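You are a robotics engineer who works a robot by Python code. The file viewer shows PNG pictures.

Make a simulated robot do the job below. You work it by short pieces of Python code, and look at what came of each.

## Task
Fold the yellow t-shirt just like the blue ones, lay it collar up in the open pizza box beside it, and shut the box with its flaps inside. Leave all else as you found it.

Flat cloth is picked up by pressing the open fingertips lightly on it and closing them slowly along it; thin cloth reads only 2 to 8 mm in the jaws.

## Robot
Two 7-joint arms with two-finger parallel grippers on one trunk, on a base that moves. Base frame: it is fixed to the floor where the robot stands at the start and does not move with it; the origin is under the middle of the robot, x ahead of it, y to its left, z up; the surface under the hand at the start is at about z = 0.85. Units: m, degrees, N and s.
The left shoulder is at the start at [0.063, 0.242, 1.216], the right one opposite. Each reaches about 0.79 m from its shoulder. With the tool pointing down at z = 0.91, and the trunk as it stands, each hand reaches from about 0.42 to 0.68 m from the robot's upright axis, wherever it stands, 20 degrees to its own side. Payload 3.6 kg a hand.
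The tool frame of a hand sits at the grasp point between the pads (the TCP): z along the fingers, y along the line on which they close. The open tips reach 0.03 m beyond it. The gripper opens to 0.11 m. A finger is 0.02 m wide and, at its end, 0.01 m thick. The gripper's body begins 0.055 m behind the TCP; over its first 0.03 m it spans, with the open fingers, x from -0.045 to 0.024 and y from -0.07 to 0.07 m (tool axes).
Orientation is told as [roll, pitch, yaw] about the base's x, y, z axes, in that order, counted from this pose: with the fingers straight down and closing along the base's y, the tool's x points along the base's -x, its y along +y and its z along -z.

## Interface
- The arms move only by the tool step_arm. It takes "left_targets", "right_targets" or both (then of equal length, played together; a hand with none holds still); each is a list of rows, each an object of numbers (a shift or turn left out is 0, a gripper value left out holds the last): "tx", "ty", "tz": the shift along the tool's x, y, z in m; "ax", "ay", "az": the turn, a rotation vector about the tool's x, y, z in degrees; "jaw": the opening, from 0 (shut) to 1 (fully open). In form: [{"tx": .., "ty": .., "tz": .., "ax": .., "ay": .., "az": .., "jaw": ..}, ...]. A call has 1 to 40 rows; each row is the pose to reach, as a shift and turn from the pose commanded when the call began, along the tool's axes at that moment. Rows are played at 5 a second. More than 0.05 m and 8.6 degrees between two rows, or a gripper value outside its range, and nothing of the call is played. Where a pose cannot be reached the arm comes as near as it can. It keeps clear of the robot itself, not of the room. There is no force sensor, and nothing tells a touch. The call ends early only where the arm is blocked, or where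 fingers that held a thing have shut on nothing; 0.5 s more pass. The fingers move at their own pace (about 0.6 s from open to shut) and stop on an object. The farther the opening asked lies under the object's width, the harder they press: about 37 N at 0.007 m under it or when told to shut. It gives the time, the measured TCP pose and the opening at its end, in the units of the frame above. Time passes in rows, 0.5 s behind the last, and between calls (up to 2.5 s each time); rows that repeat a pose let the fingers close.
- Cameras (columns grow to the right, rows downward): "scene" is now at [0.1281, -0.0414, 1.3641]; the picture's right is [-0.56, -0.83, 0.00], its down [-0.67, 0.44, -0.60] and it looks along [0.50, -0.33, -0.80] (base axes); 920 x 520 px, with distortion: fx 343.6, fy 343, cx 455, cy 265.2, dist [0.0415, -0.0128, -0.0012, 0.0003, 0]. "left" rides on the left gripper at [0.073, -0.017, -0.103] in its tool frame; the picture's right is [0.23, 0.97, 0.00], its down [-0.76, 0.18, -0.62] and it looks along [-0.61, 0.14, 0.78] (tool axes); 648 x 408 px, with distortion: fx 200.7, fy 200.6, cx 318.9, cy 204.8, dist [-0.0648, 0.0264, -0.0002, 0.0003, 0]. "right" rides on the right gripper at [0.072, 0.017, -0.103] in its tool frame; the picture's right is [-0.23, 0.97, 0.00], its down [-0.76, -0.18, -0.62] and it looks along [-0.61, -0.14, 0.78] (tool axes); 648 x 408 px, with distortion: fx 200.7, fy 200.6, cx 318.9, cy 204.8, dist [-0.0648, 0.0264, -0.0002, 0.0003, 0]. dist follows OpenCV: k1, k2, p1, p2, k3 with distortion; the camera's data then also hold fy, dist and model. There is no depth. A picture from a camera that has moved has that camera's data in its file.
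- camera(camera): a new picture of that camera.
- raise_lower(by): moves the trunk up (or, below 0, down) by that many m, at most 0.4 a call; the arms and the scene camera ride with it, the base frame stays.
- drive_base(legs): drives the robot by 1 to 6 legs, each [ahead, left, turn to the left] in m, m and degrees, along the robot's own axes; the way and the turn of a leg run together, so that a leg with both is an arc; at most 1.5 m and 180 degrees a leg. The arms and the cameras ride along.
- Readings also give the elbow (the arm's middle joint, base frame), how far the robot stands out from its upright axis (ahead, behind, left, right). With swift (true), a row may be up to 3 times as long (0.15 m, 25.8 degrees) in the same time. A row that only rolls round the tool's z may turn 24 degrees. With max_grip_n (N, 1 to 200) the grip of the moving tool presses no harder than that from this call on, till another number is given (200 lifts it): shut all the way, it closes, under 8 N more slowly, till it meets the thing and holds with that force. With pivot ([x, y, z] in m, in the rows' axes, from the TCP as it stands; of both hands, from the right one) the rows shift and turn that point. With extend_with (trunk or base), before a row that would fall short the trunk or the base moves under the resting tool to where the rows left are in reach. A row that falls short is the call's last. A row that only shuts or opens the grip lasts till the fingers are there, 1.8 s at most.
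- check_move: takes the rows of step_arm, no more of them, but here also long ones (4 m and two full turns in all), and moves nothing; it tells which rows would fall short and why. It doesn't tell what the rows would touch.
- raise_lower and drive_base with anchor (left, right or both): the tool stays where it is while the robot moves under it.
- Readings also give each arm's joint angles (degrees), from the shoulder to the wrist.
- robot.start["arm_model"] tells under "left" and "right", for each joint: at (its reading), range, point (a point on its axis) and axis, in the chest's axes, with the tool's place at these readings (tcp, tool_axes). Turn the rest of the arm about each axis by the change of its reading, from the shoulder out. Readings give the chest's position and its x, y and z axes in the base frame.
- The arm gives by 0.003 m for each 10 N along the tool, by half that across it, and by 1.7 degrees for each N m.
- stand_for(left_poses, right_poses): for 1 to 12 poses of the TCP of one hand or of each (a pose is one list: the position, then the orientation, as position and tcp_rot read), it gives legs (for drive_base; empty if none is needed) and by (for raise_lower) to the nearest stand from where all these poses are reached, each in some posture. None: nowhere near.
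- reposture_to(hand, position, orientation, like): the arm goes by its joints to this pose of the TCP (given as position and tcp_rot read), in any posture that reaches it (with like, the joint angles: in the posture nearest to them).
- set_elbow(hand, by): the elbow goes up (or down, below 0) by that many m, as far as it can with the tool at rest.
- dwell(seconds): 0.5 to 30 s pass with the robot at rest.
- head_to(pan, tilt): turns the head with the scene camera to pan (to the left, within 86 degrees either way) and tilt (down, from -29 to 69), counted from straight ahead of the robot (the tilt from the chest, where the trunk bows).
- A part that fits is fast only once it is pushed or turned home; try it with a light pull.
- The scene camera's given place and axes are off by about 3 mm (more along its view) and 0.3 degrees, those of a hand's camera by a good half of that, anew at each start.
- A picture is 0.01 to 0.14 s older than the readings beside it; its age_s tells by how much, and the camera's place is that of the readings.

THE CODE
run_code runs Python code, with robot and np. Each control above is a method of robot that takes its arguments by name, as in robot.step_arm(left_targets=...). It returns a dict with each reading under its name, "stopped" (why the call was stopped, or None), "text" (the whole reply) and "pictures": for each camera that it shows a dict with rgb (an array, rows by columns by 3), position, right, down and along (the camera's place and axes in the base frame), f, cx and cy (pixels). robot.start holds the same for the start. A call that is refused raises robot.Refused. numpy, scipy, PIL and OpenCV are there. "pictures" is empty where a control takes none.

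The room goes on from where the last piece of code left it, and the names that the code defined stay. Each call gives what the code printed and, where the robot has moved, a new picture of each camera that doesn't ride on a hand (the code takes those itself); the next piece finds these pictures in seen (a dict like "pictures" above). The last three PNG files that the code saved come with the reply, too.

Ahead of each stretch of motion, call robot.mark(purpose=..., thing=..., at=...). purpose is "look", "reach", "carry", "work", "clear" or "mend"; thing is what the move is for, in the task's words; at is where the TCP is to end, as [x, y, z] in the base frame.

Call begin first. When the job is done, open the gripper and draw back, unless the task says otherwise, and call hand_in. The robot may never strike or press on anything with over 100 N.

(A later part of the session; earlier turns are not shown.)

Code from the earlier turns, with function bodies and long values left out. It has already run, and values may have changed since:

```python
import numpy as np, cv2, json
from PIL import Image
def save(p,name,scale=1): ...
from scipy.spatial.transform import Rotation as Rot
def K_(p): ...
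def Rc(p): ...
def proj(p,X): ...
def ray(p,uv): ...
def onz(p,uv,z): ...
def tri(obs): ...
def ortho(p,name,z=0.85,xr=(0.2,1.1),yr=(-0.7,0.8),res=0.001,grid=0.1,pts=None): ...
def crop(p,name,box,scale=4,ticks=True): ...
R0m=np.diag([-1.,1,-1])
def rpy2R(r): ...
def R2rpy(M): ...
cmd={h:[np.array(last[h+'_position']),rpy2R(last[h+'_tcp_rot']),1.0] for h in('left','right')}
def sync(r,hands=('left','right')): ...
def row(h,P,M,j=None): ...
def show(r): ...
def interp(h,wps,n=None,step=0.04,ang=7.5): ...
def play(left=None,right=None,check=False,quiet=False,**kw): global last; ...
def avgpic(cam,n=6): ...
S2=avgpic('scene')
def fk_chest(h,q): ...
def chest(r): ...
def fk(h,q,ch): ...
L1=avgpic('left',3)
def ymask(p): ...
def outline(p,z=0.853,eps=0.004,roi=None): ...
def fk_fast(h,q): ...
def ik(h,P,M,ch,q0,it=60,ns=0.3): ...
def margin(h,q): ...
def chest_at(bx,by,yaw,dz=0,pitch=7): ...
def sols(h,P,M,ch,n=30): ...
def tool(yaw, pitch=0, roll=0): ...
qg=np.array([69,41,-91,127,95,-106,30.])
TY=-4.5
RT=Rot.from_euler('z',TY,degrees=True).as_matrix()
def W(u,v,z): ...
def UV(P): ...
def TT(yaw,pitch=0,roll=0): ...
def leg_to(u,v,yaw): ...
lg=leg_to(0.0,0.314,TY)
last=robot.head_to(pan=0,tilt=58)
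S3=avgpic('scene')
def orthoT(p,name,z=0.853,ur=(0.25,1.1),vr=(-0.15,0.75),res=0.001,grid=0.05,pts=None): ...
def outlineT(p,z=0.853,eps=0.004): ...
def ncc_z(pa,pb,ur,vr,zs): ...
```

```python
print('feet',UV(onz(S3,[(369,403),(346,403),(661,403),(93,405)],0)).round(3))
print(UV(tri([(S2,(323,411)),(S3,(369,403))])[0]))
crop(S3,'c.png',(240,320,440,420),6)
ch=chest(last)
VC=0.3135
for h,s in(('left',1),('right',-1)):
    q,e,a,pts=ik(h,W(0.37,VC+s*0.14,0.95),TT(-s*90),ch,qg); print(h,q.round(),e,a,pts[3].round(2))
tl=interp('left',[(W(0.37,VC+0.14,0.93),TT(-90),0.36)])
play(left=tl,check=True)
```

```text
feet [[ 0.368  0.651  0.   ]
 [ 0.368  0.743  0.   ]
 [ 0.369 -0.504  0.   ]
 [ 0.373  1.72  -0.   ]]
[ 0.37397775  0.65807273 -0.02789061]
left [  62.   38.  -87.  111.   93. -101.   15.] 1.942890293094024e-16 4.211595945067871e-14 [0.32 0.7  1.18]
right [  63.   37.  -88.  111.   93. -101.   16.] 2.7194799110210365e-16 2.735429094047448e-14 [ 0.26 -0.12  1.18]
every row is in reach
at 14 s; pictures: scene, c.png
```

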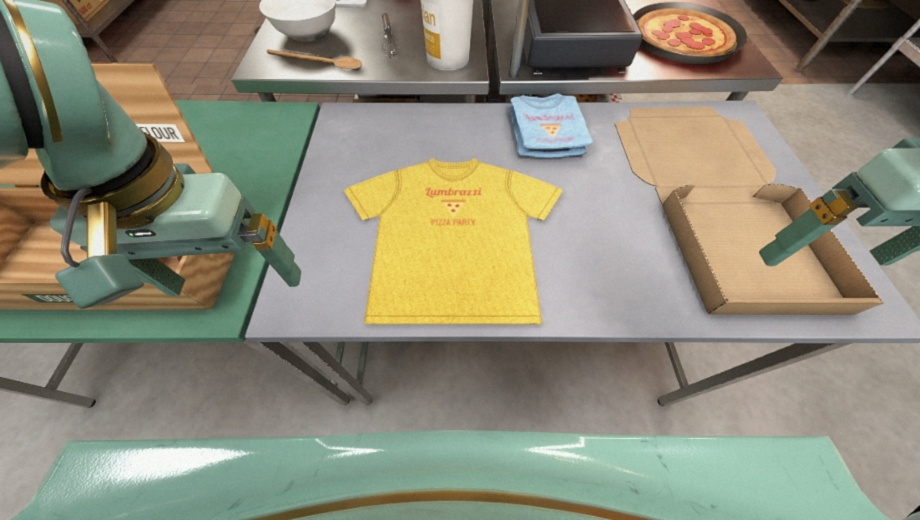

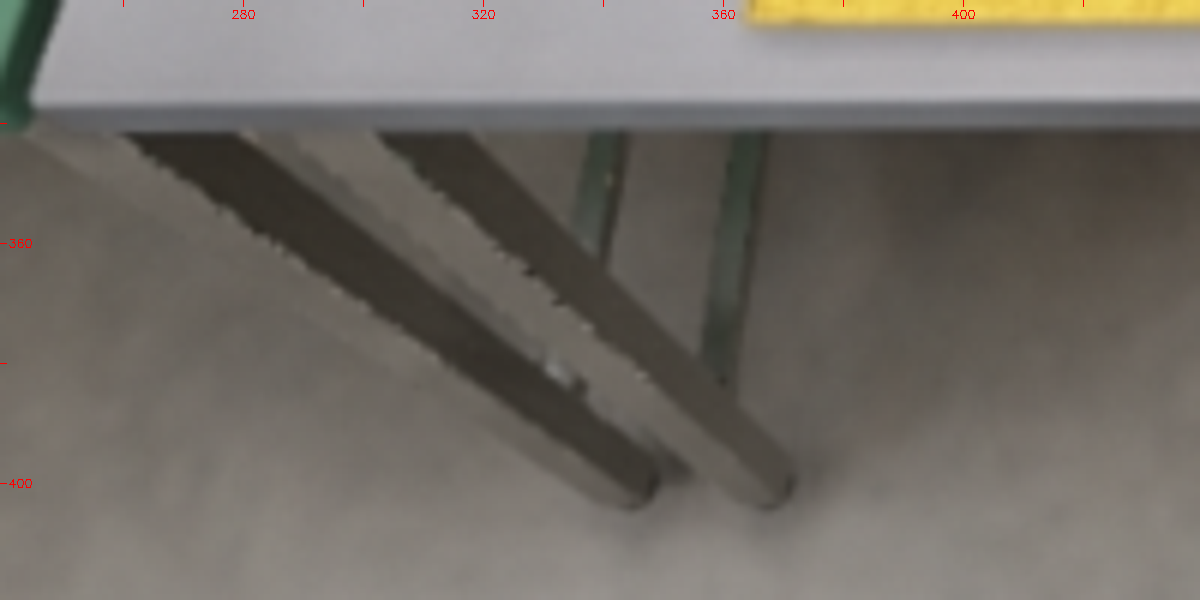

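```python
UG=0.385; J0=0.036/0.11
robot.mark(purpose='reach',thing='yellow t-shirt',at=list(W(UG,VC-0.14,0.88)))
Pr=W(UG-0.01,VC-0.17,1.0)
qr,_,_,_=ik('right',Pr,TT(90),chest(last),qg)
last=robot.reposture_to(hand='right',position=[float(a) for a in Pr],orientation=[float(a) for a in R2rpy(TT(90))],like=[float(a) for a in qr]); show(last); sync(last)
tl=interp('left',[(W(UG,VC+0.14,0.90),TT(-90),J0,13)])
tr=interp('right',[(W(UG,VC-0.14,0.90),TT(90),J0,13)])
r=play(left=tl,right=tr)
La=avgpic('left',2); Ra=avgpic('right',2); save(La,'l.png',2); save(Ra,'r.png',2)
```

```text
t 18.1 stopped None
  left [0.3293, 0.5188, 1.1602] [-0.2, -0.1, 0.0] w 0.1101 q [67.7, 59.0, -53.5, 142.6, 146.9, -139.4, 138.1] elb [0.2739, 0.788, 1.2561]
  right [0.3849, 0.1135, 0.9995] [-0.1, 0.1, 85.4] w 0.1101 q [72.2, 43.1, -90.0, 116.6, 101.1, -101.4, 16.0] elb [0.261, -0.1452, 1.2289]
  base [0.0247, 0.3107, -4.6] chest [0.0452, 0.3071, 1.3189] [0.9953, -0.0792, -0.0555] trunk [-0.432, 0.331] out [0.45, 0.28, 0.57, 0.5]
t 21.2 stopped None
  left [0.4195, 0.4221, 0.8997] [-0.2, 0.2, -94.7] w 0.036 q [26.4, 22.2, -44.3, 101.6, 78.3, -128.3, 2.3] elb [0.2269, 0.6349, 1.0539]
  right [0.3974, 0.143, 0.9005] [0.3, -0.2, 85.7] w 0.036 q [61.0, 33.8, -91.5, 101.1, 87.0, -91.7, 8.2] elb [0.266, -0.102, 1.1711]
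  base [0.0247, 0.3107, -4.6] chest [0.0451, 0.3072, 1.3188] [0.9953, -0.0792, -0.0555] trunk [-0.432, 0.331] out [0.44, 0.28, 0.41, 0.46]
  err left [ 0.1  0.2 -0.3] mm 0.3 deg
  err right [-0.   0.2  0.5] mm 0.4 deg
at 21 s; pictures: scene, l.png, r.png
```

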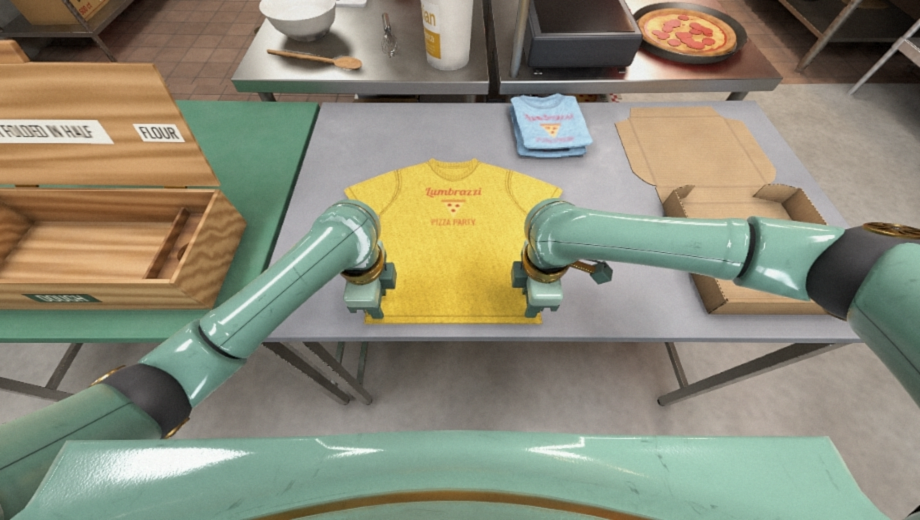

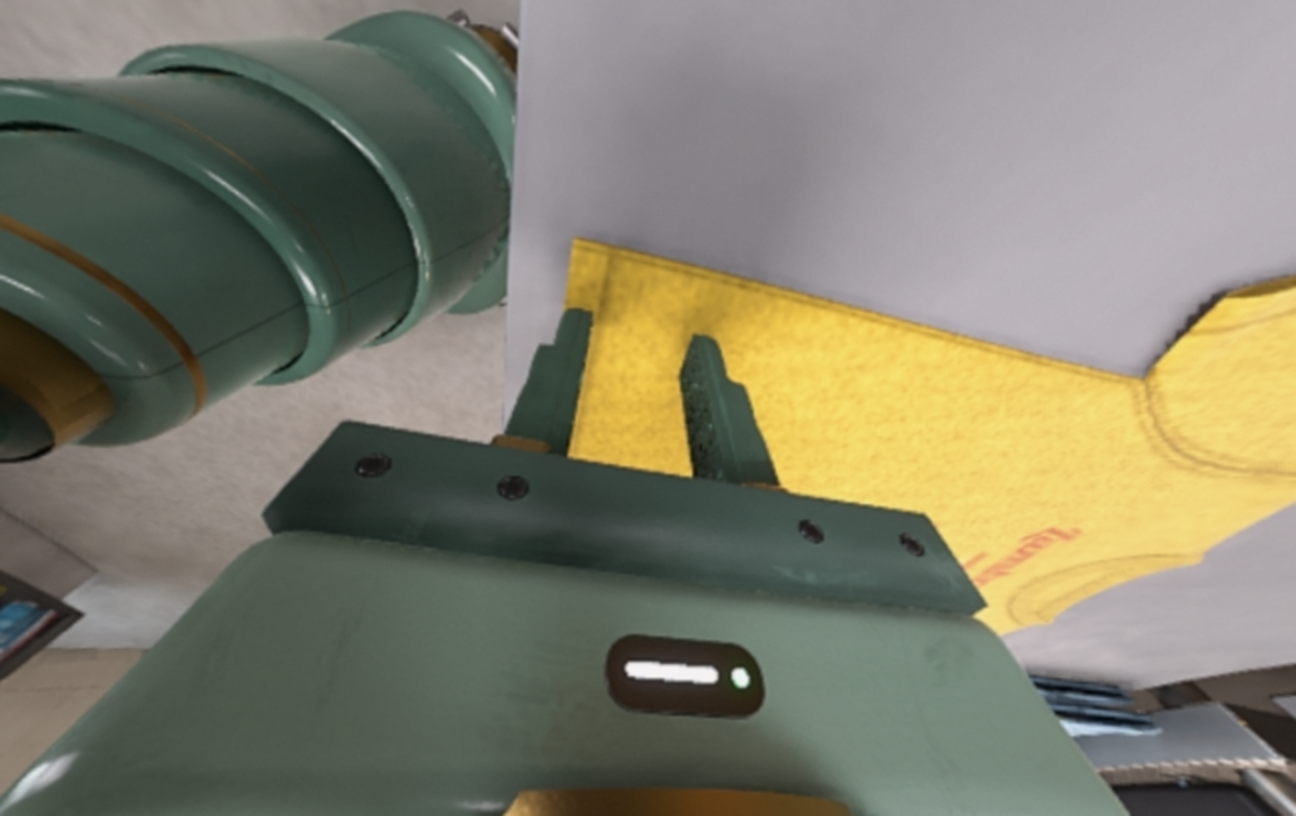

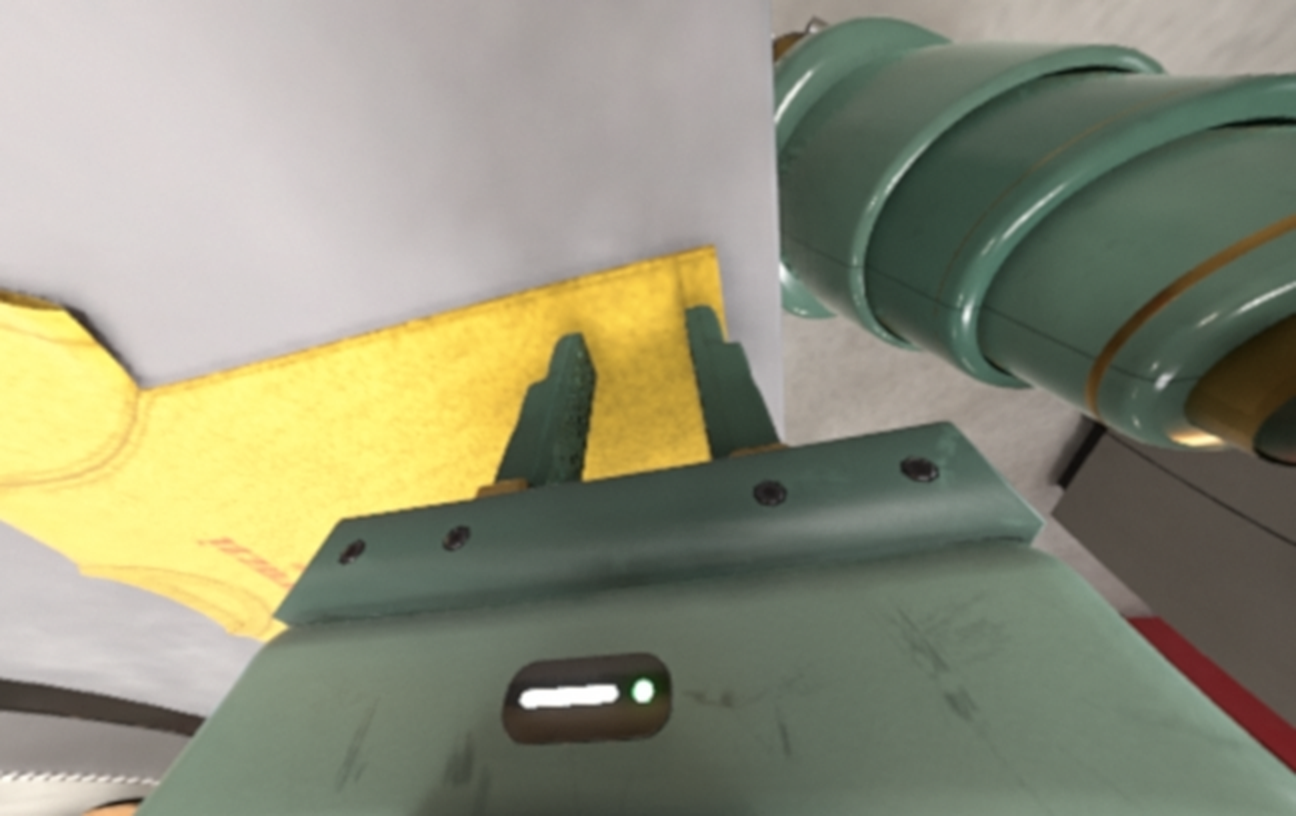

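```python
def onplane(p,uv,P0,n):
    d=ray(p,uv); t=((np.array(P0)-p['position'])@n)/(d@n); return p['position']+d*t[:,None]
nv=RT[:,1]
print('seam L',UV(onplane(La,np.array([(150,348),(200,330),(310,305),(420,268),(480,240)])/2,W(0,0.311,0),nv)).round(3))
print('seam R',UV(onplane(Ra,np.array([(1100,345),(965,305),(860,268),(800,240)])/2,W(0,0.311,0),nv)).round(3))
for nm,pc,uv,prev in(('L',La,(574/2-0.5,238/2-0.5),(L1,(268.3,138.3))),('R',Ra,(716/2-0.5,245/2-0.5),None)):
    for z in(0.85,0.855,0.86): print(nm,z,UV(onz(pc,uv,z)).round(4))
    if prev: X,e=tri([(pc,uv),prev]); print(UV(X),e)
for nm,pc,uvs in(('L',La,[(574,238),(1146,377)]),('R',Ra,[(716,245),(141,389)])):
    for z in(0.85,0.855,0.86):
        a=UV(onz(pc,np.array(uvs)/2-0.5,z)); print(nm,z,'hem-armpit',(a[1]-a[0]).round(4))
crop(La,'c.png',(540,110,648,260),6); crop(La,'c2.png',(480,310,648,408),6)
```

```text
seam L [[0.054 0.311 0.756]
 [0.06  0.311 0.724]
 [0.099 0.311 0.656]
 [0.146 0.311 0.525]
 [0.174 0.311 0.384]]
seam R [[0.071 0.311 0.757]
 [0.108 0.311 0.668]
 [0.149 0.311 0.546]
 [0.175 0.311 0.414]]
L 0.85 [[0.3543 0.4812 0.85  ]]
L 0.855 [[0.3548 0.4826 0.855 ]]
L 0.86 [[0.3552 0.4841 0.86  ]]
[0.35326611 0.47784773 0.83909569] [array([0. , 0.2]), array([ 0.1, -0. ])]
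R 0.85 [[0.3496 0.1501 0.85  ]]
R 0.855 [[0.3503 0.1485 0.855 ]]
R 0.86 [[0.3509 0.1469 0.86  ]]
L 0.85 hem-armpit [ 2.675e-01 -1.000e-04  0.000e+00]
L 0.855 hem-armpit [ 2.588e-01 -1.000e-04  0.000e+00]
L 0.86 hem-armpit [ 2.5e-01 -1.0e-04  0.0e+00]
R 0.85 hem-armpit [0.2754 0.0028 0.    ]
R 0.855 hem-armpit [0.2664 0.0027 0.    ]
R 0.86 hem-armpit [0.2574 0.0027 0.    ]
at 21 s; pictures: c.png, c2.png
```

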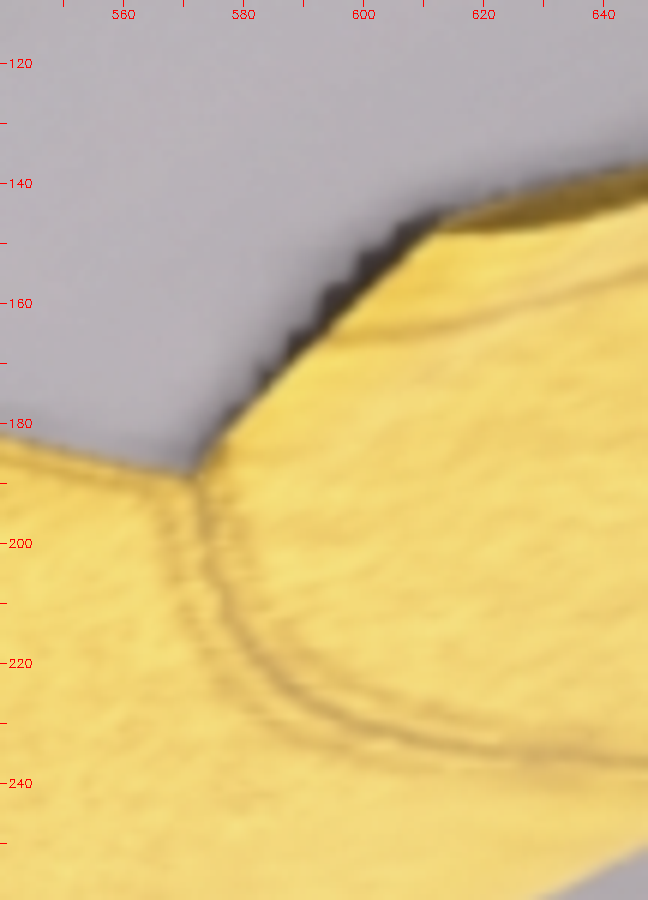

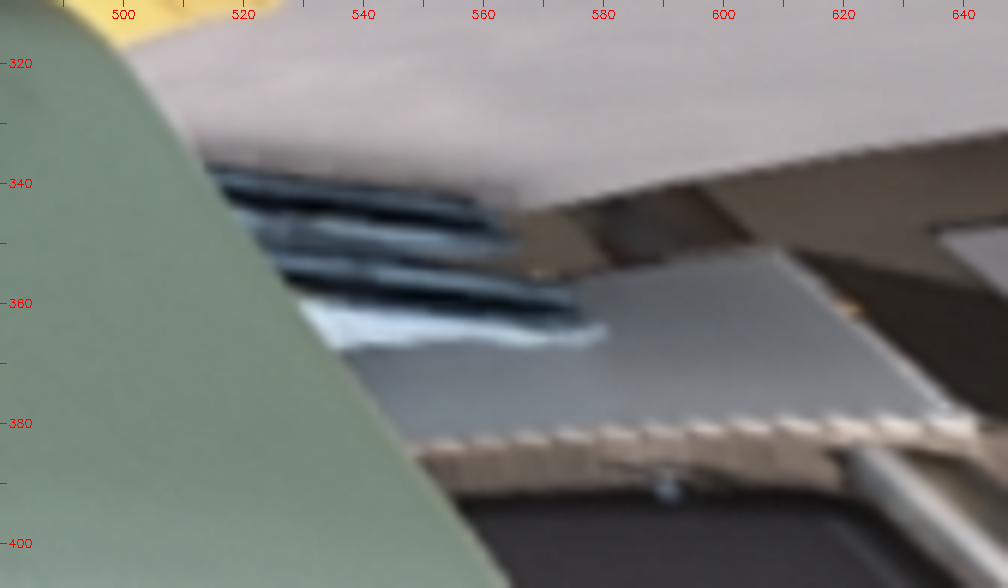

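```python
robot.mark(purpose='reach',thing='yellow t-shirt',at=list(W(UG,VC+0.149,0.881)))
tl=interp('left',[(W(UG+0.001,VC+0.150,0.888),None,None,2),(W(UG+0.001,VC+0.150,0.881),None,None,2)])
tr=interp('right',[(W(UG-0.002,VC-0.148,0.888),None,None,2),(W(UG-0.002,VC-0.148,0.881),None,None,2)])
r=play(left=tl,right=tr)
def hands(n=1,box=(220,90,430,250),sc=4):
    a=avgpic('left',n); b=avgpic('right',n)
    ims=[np.array(Image.fromarray(x['rgb']).crop(box).resize(((box[2]-box[0])*sc,(box[3]-box[1])*sc),Image.BICUBIC)) for x in(a,b)]
    Image.fromarray(np.hstack(ims)).save('h.png'); return a,b
La,Ra=hands()
```

```text
t 22.3 stopped None
  left [0.4209, 0.4316, 0.8836] [0.0, 0.2, -94.7] w 0.036 q [25.2, 23.0, -43.9, 99.3, 74.5, -123.2, -2.7] elb [0.222, 0.6389, 1.052]
  right [0.3951, 0.1353, 0.8858] [0.0, -0.3, 85.7] w 0.036 q [59.1, 34.4, -91.5, 99.7, 84.4, -89.2, 5.9] elb [0.259, -0.105, 1.164]
  base [0.0247, 0.3107, -4.7] chest [0.0433, 0.3073, 1.3191] [0.9954, -0.0793, -0.0541] trunk [-0.432, 0.331] out [0.44, 0.28, 0.42, 0.46]
  err left [-0.3 -0.2  2.6] mm 0.3 deg
  err right [0.3 0.4 4.8] mm 0.4 deg
at 22 s; pictures: scene, h.png
```

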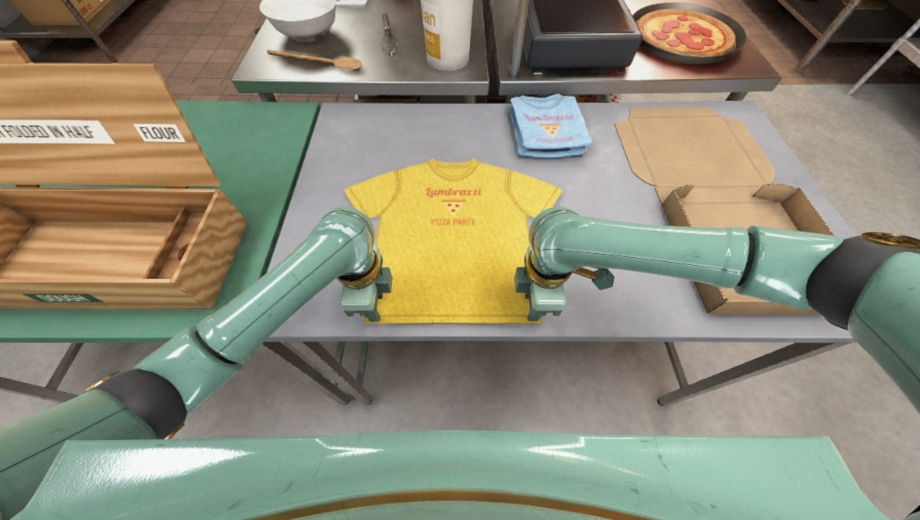

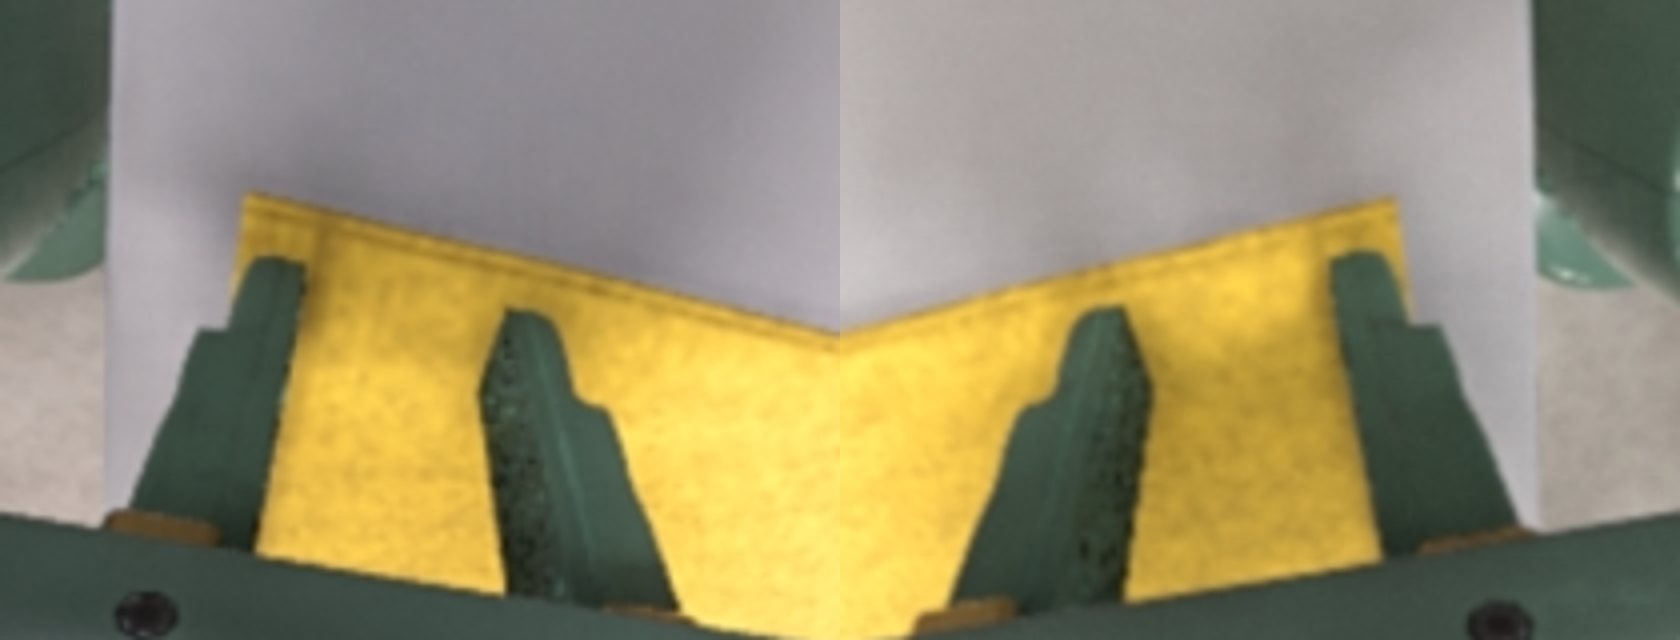

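```python
robot.mark(purpose='work',thing='yellow t-shirt',at=list(W(UG,VC+0.15,0.8815)))
def closing(h,z=None,n=6):
    P,M,j=cmd[h]; P=P.copy()
    if z is not None: P[2]=z
    return [(P,M,j*(1-(i+1)/n)) for i in range(n)]+[(P,M,0.0)]
r=play(left=closing('left',0.8815),right=closing('right',0.8835))
La,Ra=hands()
```

```text
t 33.8 stopped None
  left [0.421, 0.4315, 0.8837] [0.1, 0.0, -94.7] w 0.0054 q [25.1, 23.1, -43.9, 99.7, 74.5, -123.0, -2.8] elb [0.221, 0.64, 1.0521]
  right [0.3954, 0.1356, 0.886] [-0.1, 0.0, 85.7] w 0.0036 q [59.2, 34.3, -91.7, 99.9, 84.3, -89.7, 6.5] elb [0.2601, -0.104, 1.164]
  base [0.0247, 0.3107, -4.6] chest [0.0443, 0.3072, 1.3188] [0.9953, -0.0792, -0.0549] trunk [-0.432, 0.331] out [0.44, 0.28, 0.42, 0.46]
  err left [-0.2 -0.3  2.2] mm 0.2 deg
  err right [0.6 0.7 2.5] mm 0.2 deg
at 34 s; pictures: scene, h.png
```

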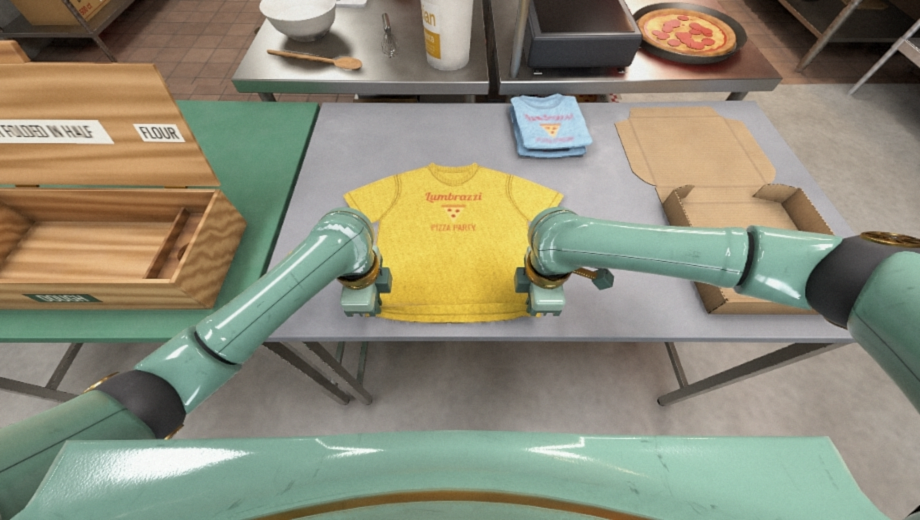

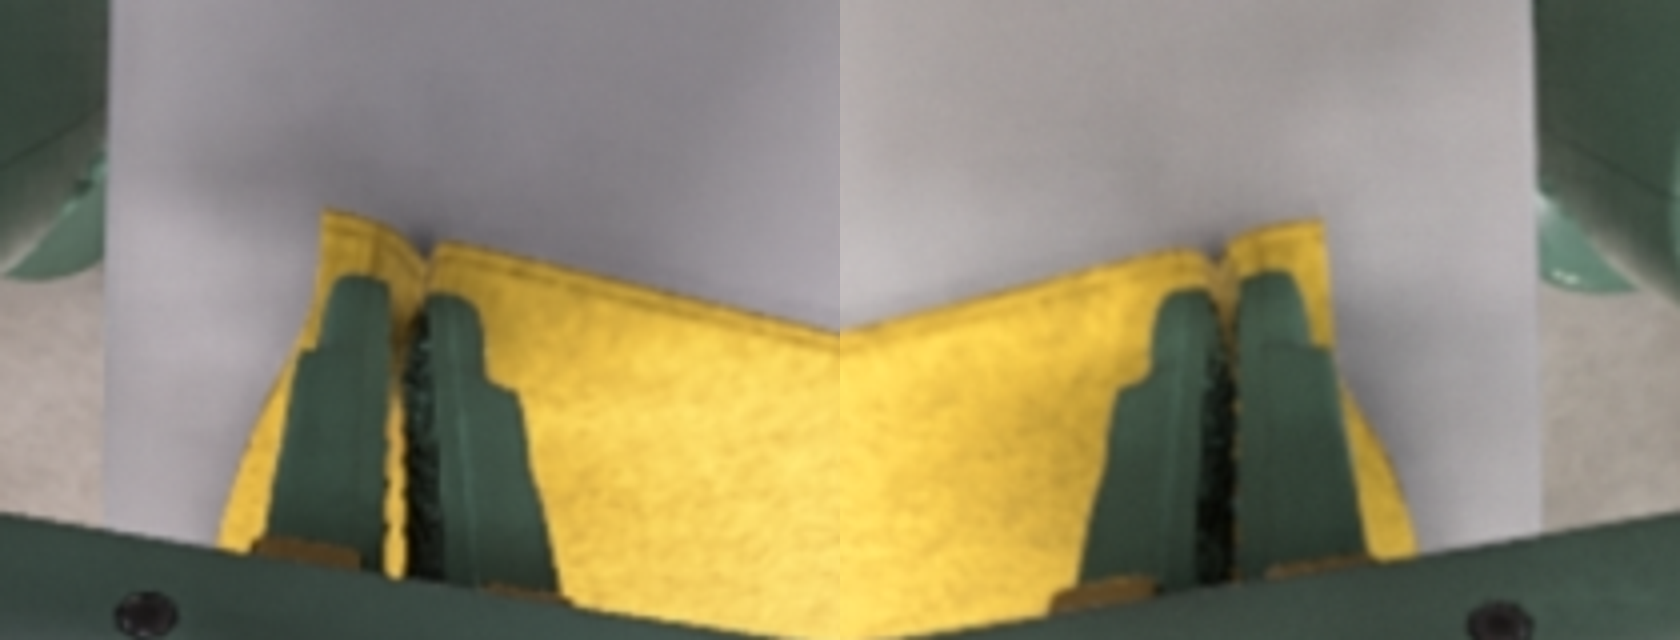

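```python
VS=0.36   # centre line of the shirt after turning over
def both(u,vc,z,pit,j=None,n=None,half=0.149):
    a=(W(u,vc+half,z),TT(-90,pit),j); b=(W(u,vc-half,z),TT(90,pit),j)
    if n: a+=(n,); b+=(n,)
    return a,b
def two(ws,**k):
    return interp('left',[w[0] for w in ws],**k),interp('right',[w[1] for w in ws],**k)
ws=[both(0.387,VC+0.001,0.90,0,n=1),both(0.40,VC+0.015,1.03,0,n=4),both(0.41,VC+0.03,1.18,-10,n=4),both(0.385,VS,1.30,-25,n=4),both(0.38,VS,1.335,-28,n=2)]
tl,tr=two(ws)
play(left=tl,right=tr,check=True)
robot.mark(purpose='work',thing='yellow t-shirt',at=list(W(0.40,VC+0.164,1.03)))
r=play(left=tl[:5],right=tr[:5])
La,Ra=hands(box=(120,60,540,260),sc=2)
```

```text
every row is in reach
t 35.3 stopped None
  left [0.4354, 0.4454, 1.0299] [0.1, -0.2, -94.6] w 0.0054 q [47.8, 34.5, -52.4, 113.7, 113.2, -141.1, 25.9] elb [0.2981, 0.6881, 1.138]
  right [0.4137, 0.1474, 1.0306] [0.3, -0.1, 85.8] w 0.0036 q [77.5, 35.9, -89.2, 110.7, 108.5, -104.8, 17.9] elb [0.292, -0.1148, 1.2449]
  base [0.0247, 0.3107, -4.6] chest [0.0456, 0.3073, 1.3184] [0.9953, -0.0792, -0.056] trunk [-0.432, 0.331] out [0.46, 0.28, 0.47, 0.46]
  err left [-0.8  0.8 -0.1] mm 0.2 deg
  err right [ 0.8 -0.2  0.6] mm 0.4 deg
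at 35 s; pictures: scene, h.png
```

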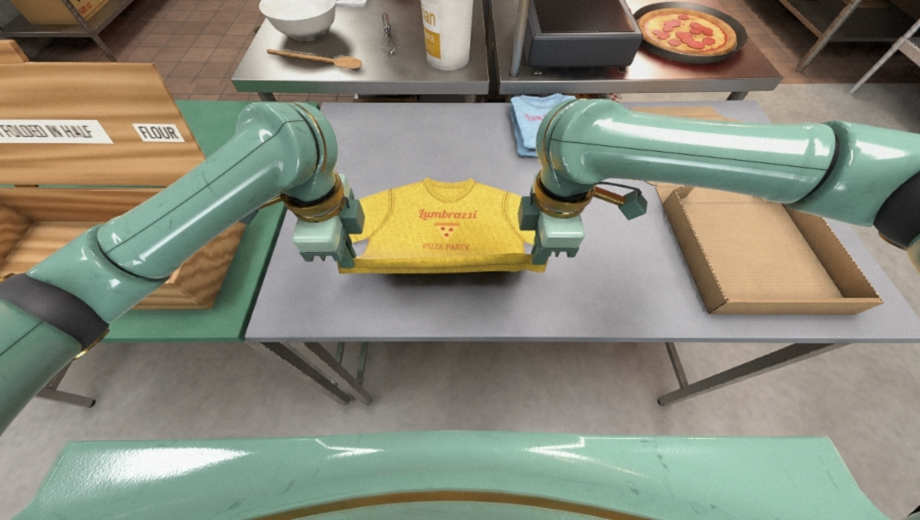

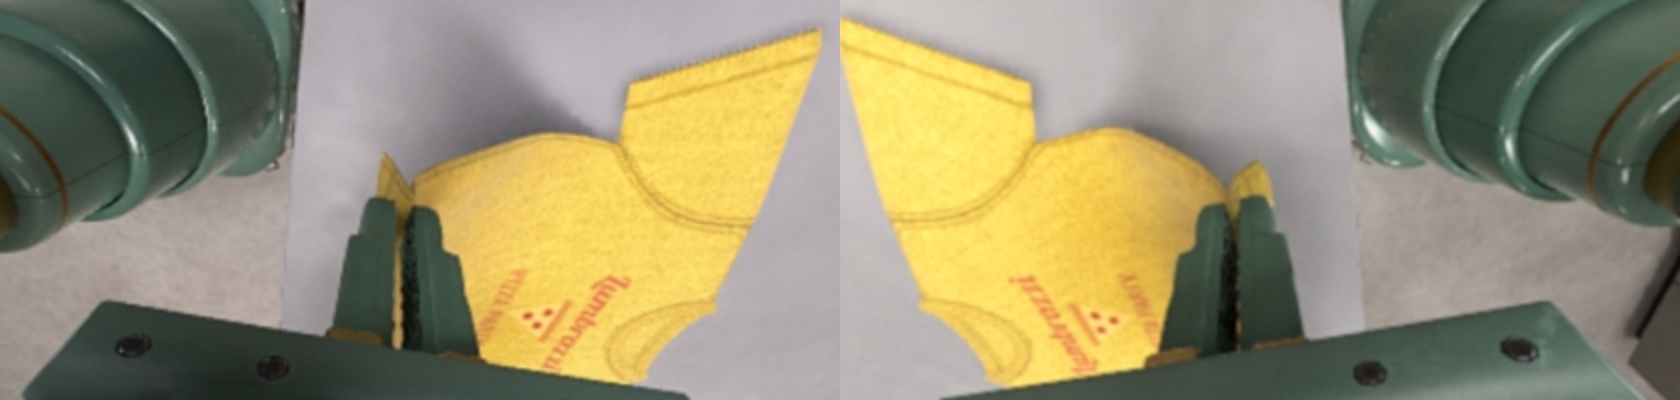

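```python
robot.mark(purpose='work',thing='yellow t-shirt',at=list(tl[-1][0]))
r=play(left=tl[5:],right=tr[5:])
La,Ra=hands(box=(0,0,648,300),sc=1)
save(La,'l.png',2); save(Ra,'r.png',2)
```

```text
t 37.7 stopped None
  left [0.418, 0.4773, 1.3348] [27.7, -0.2, -94.6] w 0.0051 q [109.1, 49.8, -66.0, 128.3, 143.6, -134.8, 37.7] elb [0.311, 0.7501, 1.389]
  right [0.3957, 0.1799, 1.3352] [-27.9, -0.1, 85.6] w 0.0036 q [122.8, 32.6, -82.3, 121.7, 136.0, -118.8, 39.7] elb [0.2741, -0.097, 1.4571]
  base [0.0247, 0.3107, -4.6] chest [0.0451, 0.3072, 1.3175] [0.9953, -0.0792, -0.056] trunk [-0.432, 0.331] out [0.41, 0.28, 0.53, 0.45]
  err left [-0.8 -0.3 -0.2] mm 0.4 deg
  err right [ 0.3 -0.6  0.2] mm 0.2 deg
at 38 s; pictures: scene, h.png, l.png, r.png
```

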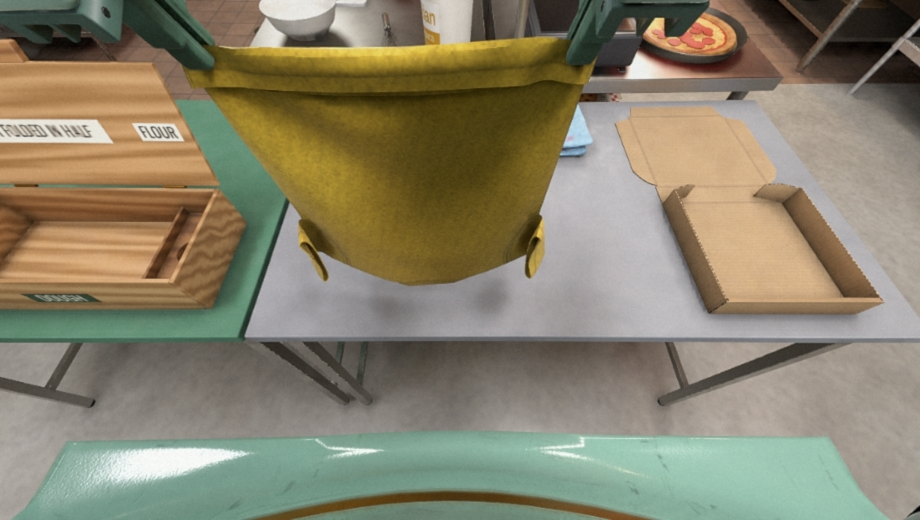

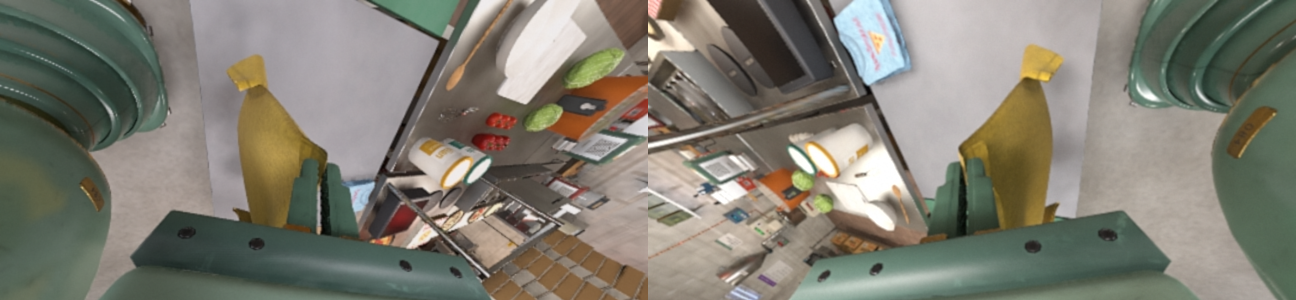

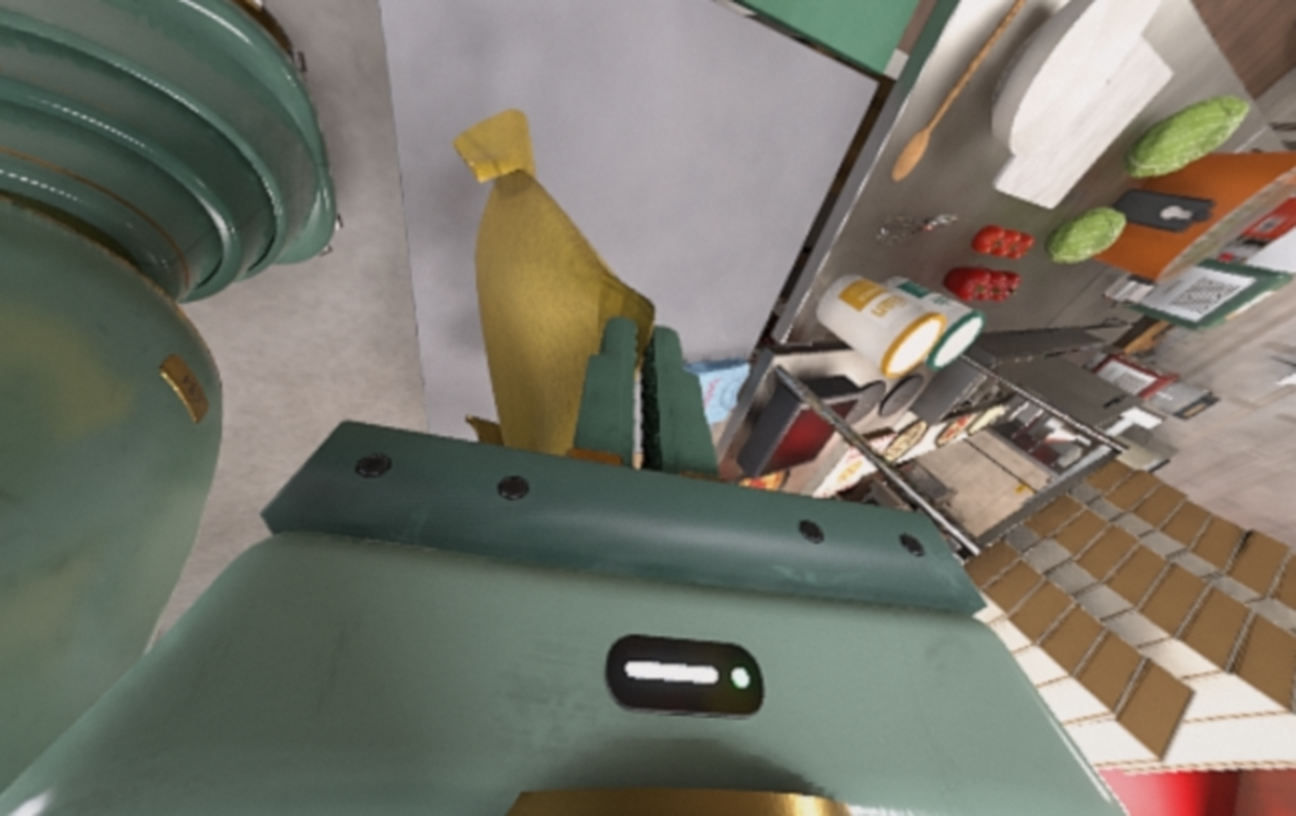

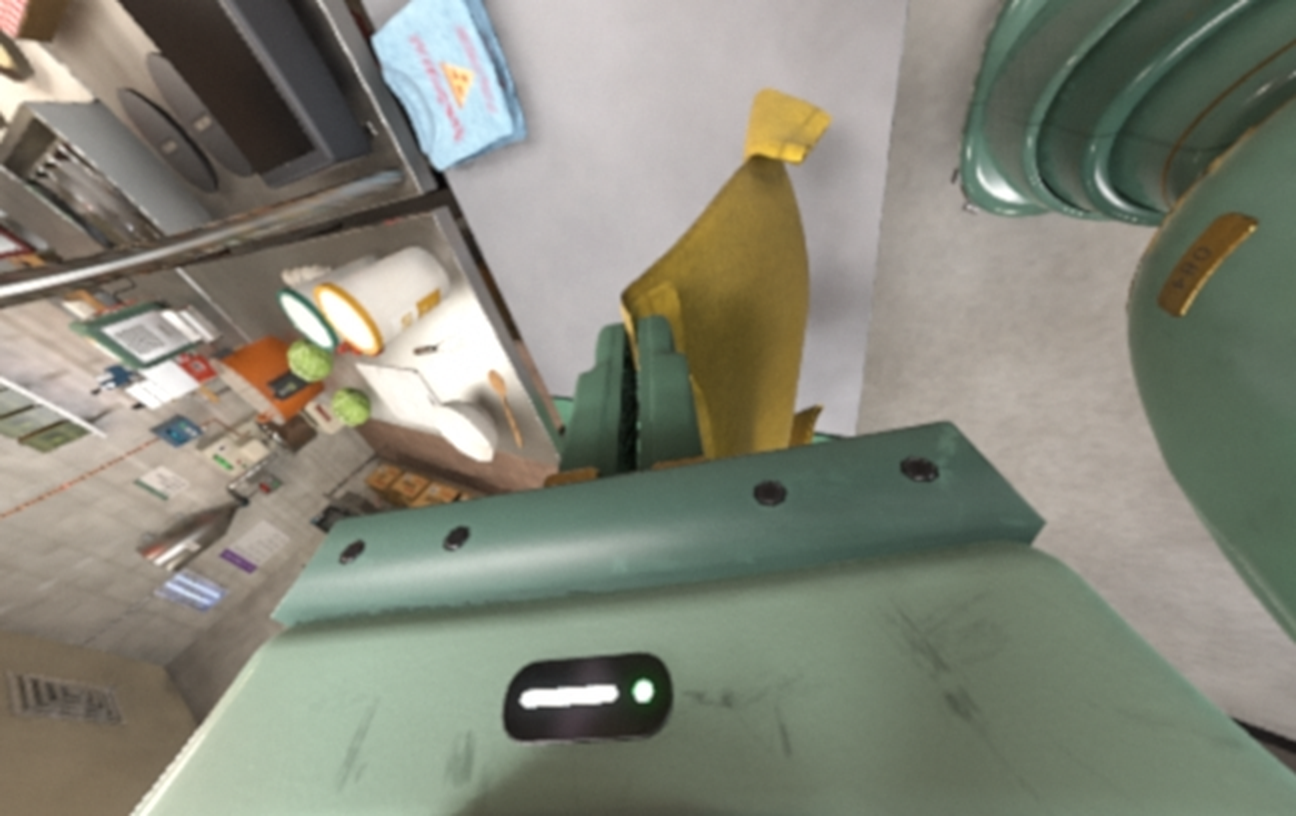

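```python
S=avgpic('scene',4)
crop(S,'c.png',(270,180,580,320),5)
crop(La,'c2.png',(200,40,340,240),5)
crop(Ra,'c3.png',(300,30,440,240),5)
```

```text
at 40 s; pictures: c.png, c2.png, c3.png
```

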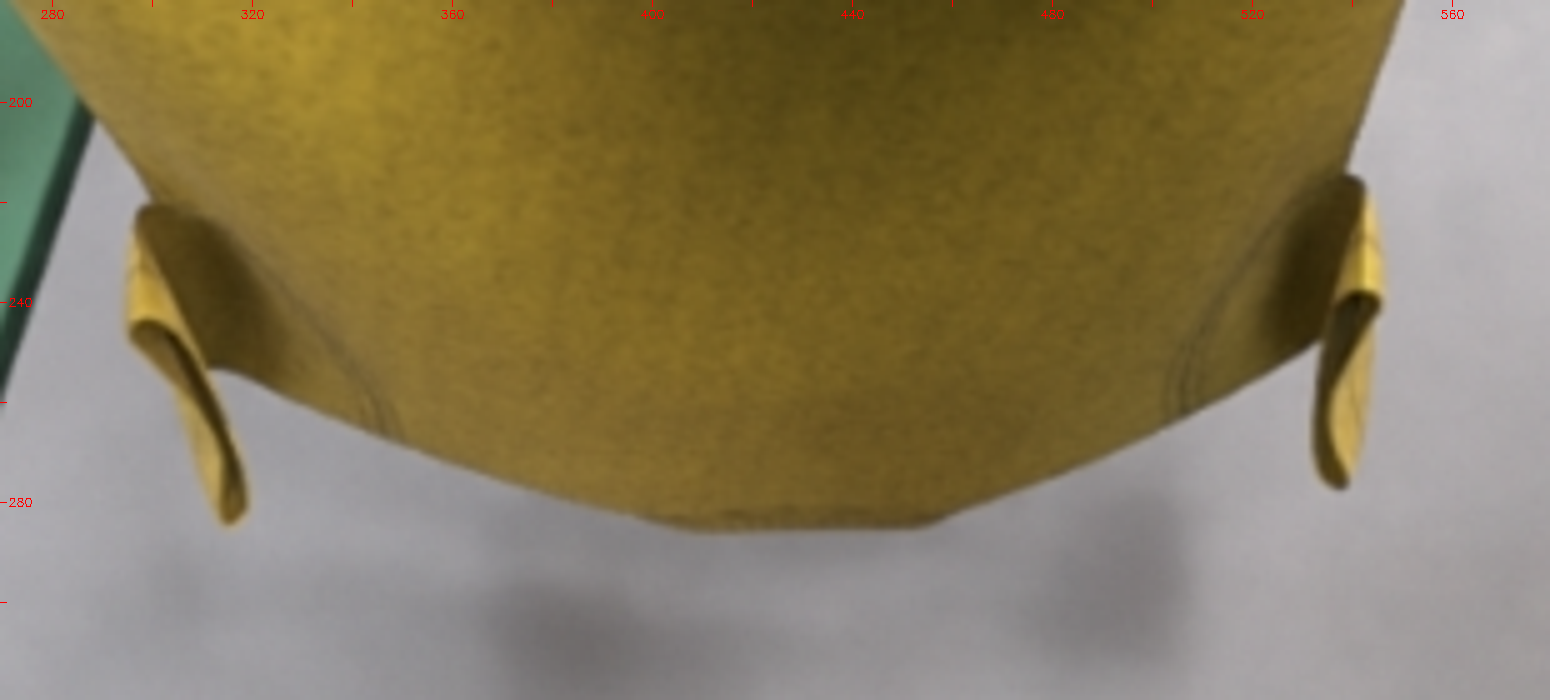

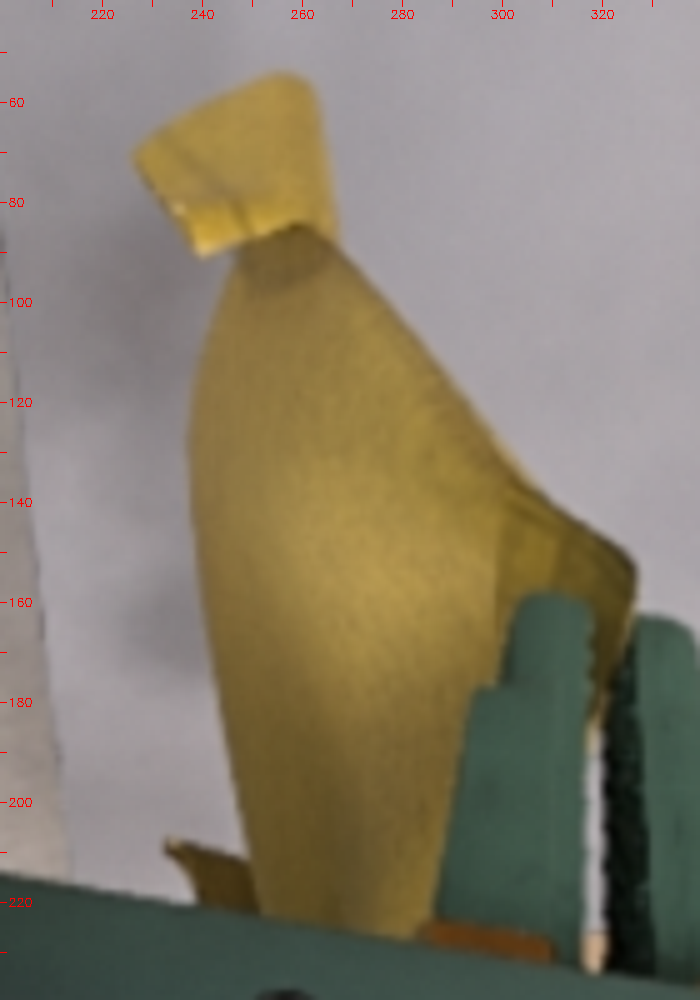

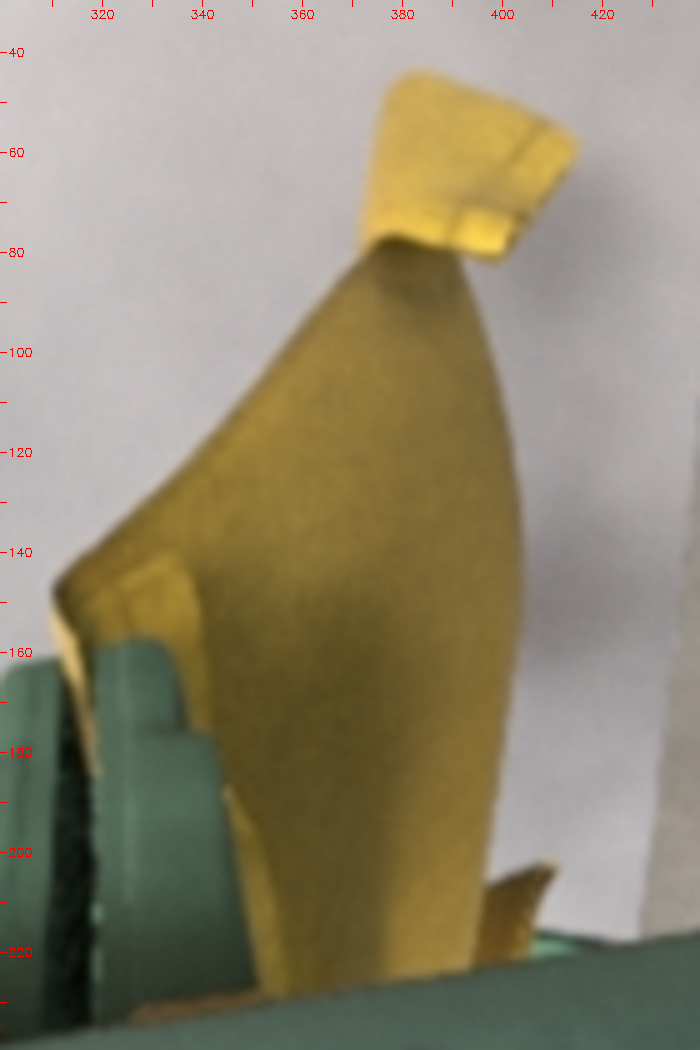

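```python
ZT=0.853
def tipTCP(u,v,h,M): return W(u,v,ZT+h)-0.03*M[:,2]
def both_t(u,vc,h,pit,j=None,n=None,half=0.149):
    Ml,Mr=TT(-90,pit),TT(90,pit)
    a=(tipTCP(u,vc+half,h,Ml),Ml,j); b=(tipTCP(u,vc-half,h,Mr),Mr,j)
    if n: a+=(n,); b+=(n,)
    return a,b
ws=[both_t(0.40,VS,0.435,-28,n=1),both_t(0.425,VS,0.41,-28,n=1),both_t(0.46,VS,0.38,-27,n=2),both_t(0.615,VS,0.215,-12,n=8)]
tl,tr=two(ws)
play(left=tl,right=tr,check=True)
robot.mark(purpose='work',thing='yellow t-shirt',at=list(tl[-1][0]))
r=play(left=tl,right=tr)
La,Ra=hands(box=(0,0,648,300),sc=1)
```

```text
every row is in reach
t 46.5 stopped None
  left [0.6462, 0.4595, 1.0981] [11.9, 0.0, -94.7] w 0.0033 q [72.1, 23.2, -56.3, 68.0, 93.6, -115.9, -17.2] elb [0.3731, 0.6252, 1.227]
  right [0.6242, 0.1626, 1.0986] [-12.0, -0.1, 85.6] w 0.0036 q [83.6, 13.0, -77.9, 60.0, 100.6, -102.9, -12.4] elb [0.348, -0.0019, 1.2731]
  base [0.0247, 0.3107, -4.6] chest [0.0453, 0.3074, 1.3191] [0.9953, -0.0792, -0.0557] trunk [-0.432, 0.331] out [0.65, 0.28, 0.42, 0.36]
  err left [-0.6 -0.2  0.8] mm 0.2 deg
  err right [0.8 0.  1.3] mm 0.1 deg
at 46 s; pictures: scene, h.png
```

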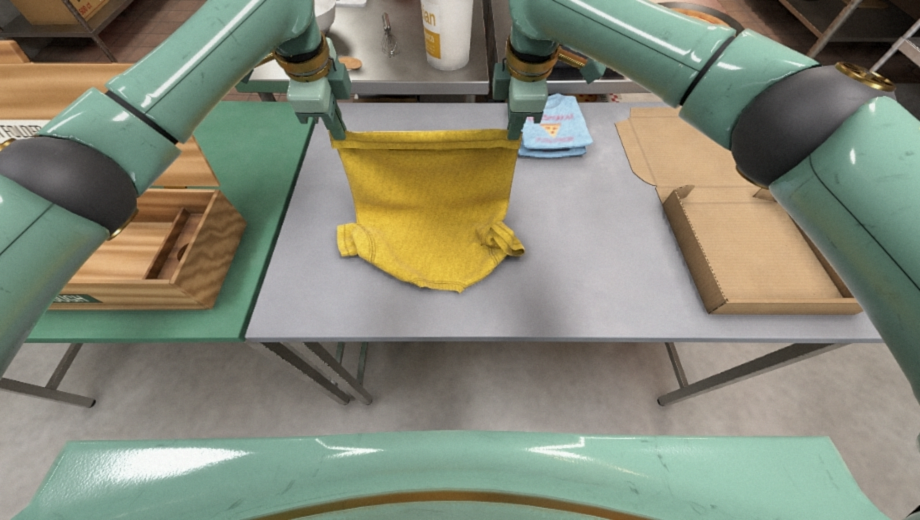

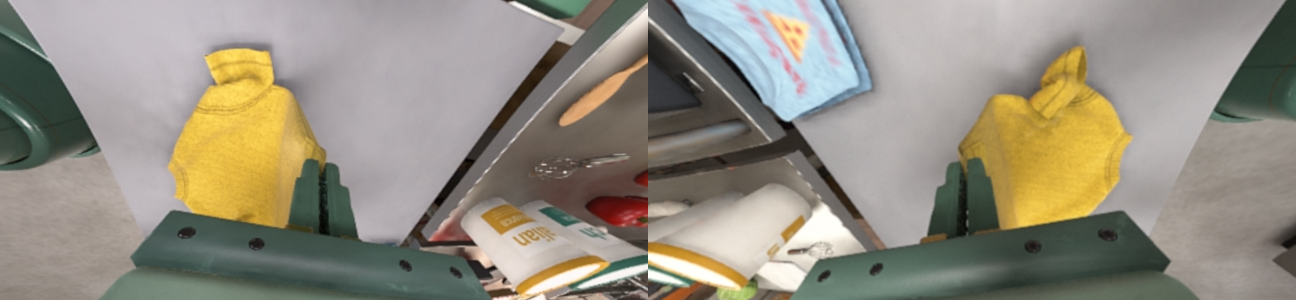

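```python
S=avgpic('scene',4)
crop(S,'c.png',(320,190,540,305),7)
crop(La,'c2.png',(160,30,340,220),5)
crop(Ra,'c3.png',(300,30,500,220),5)
```

```text
at 47 s; pictures: c.png, c2.png, c3.png
```

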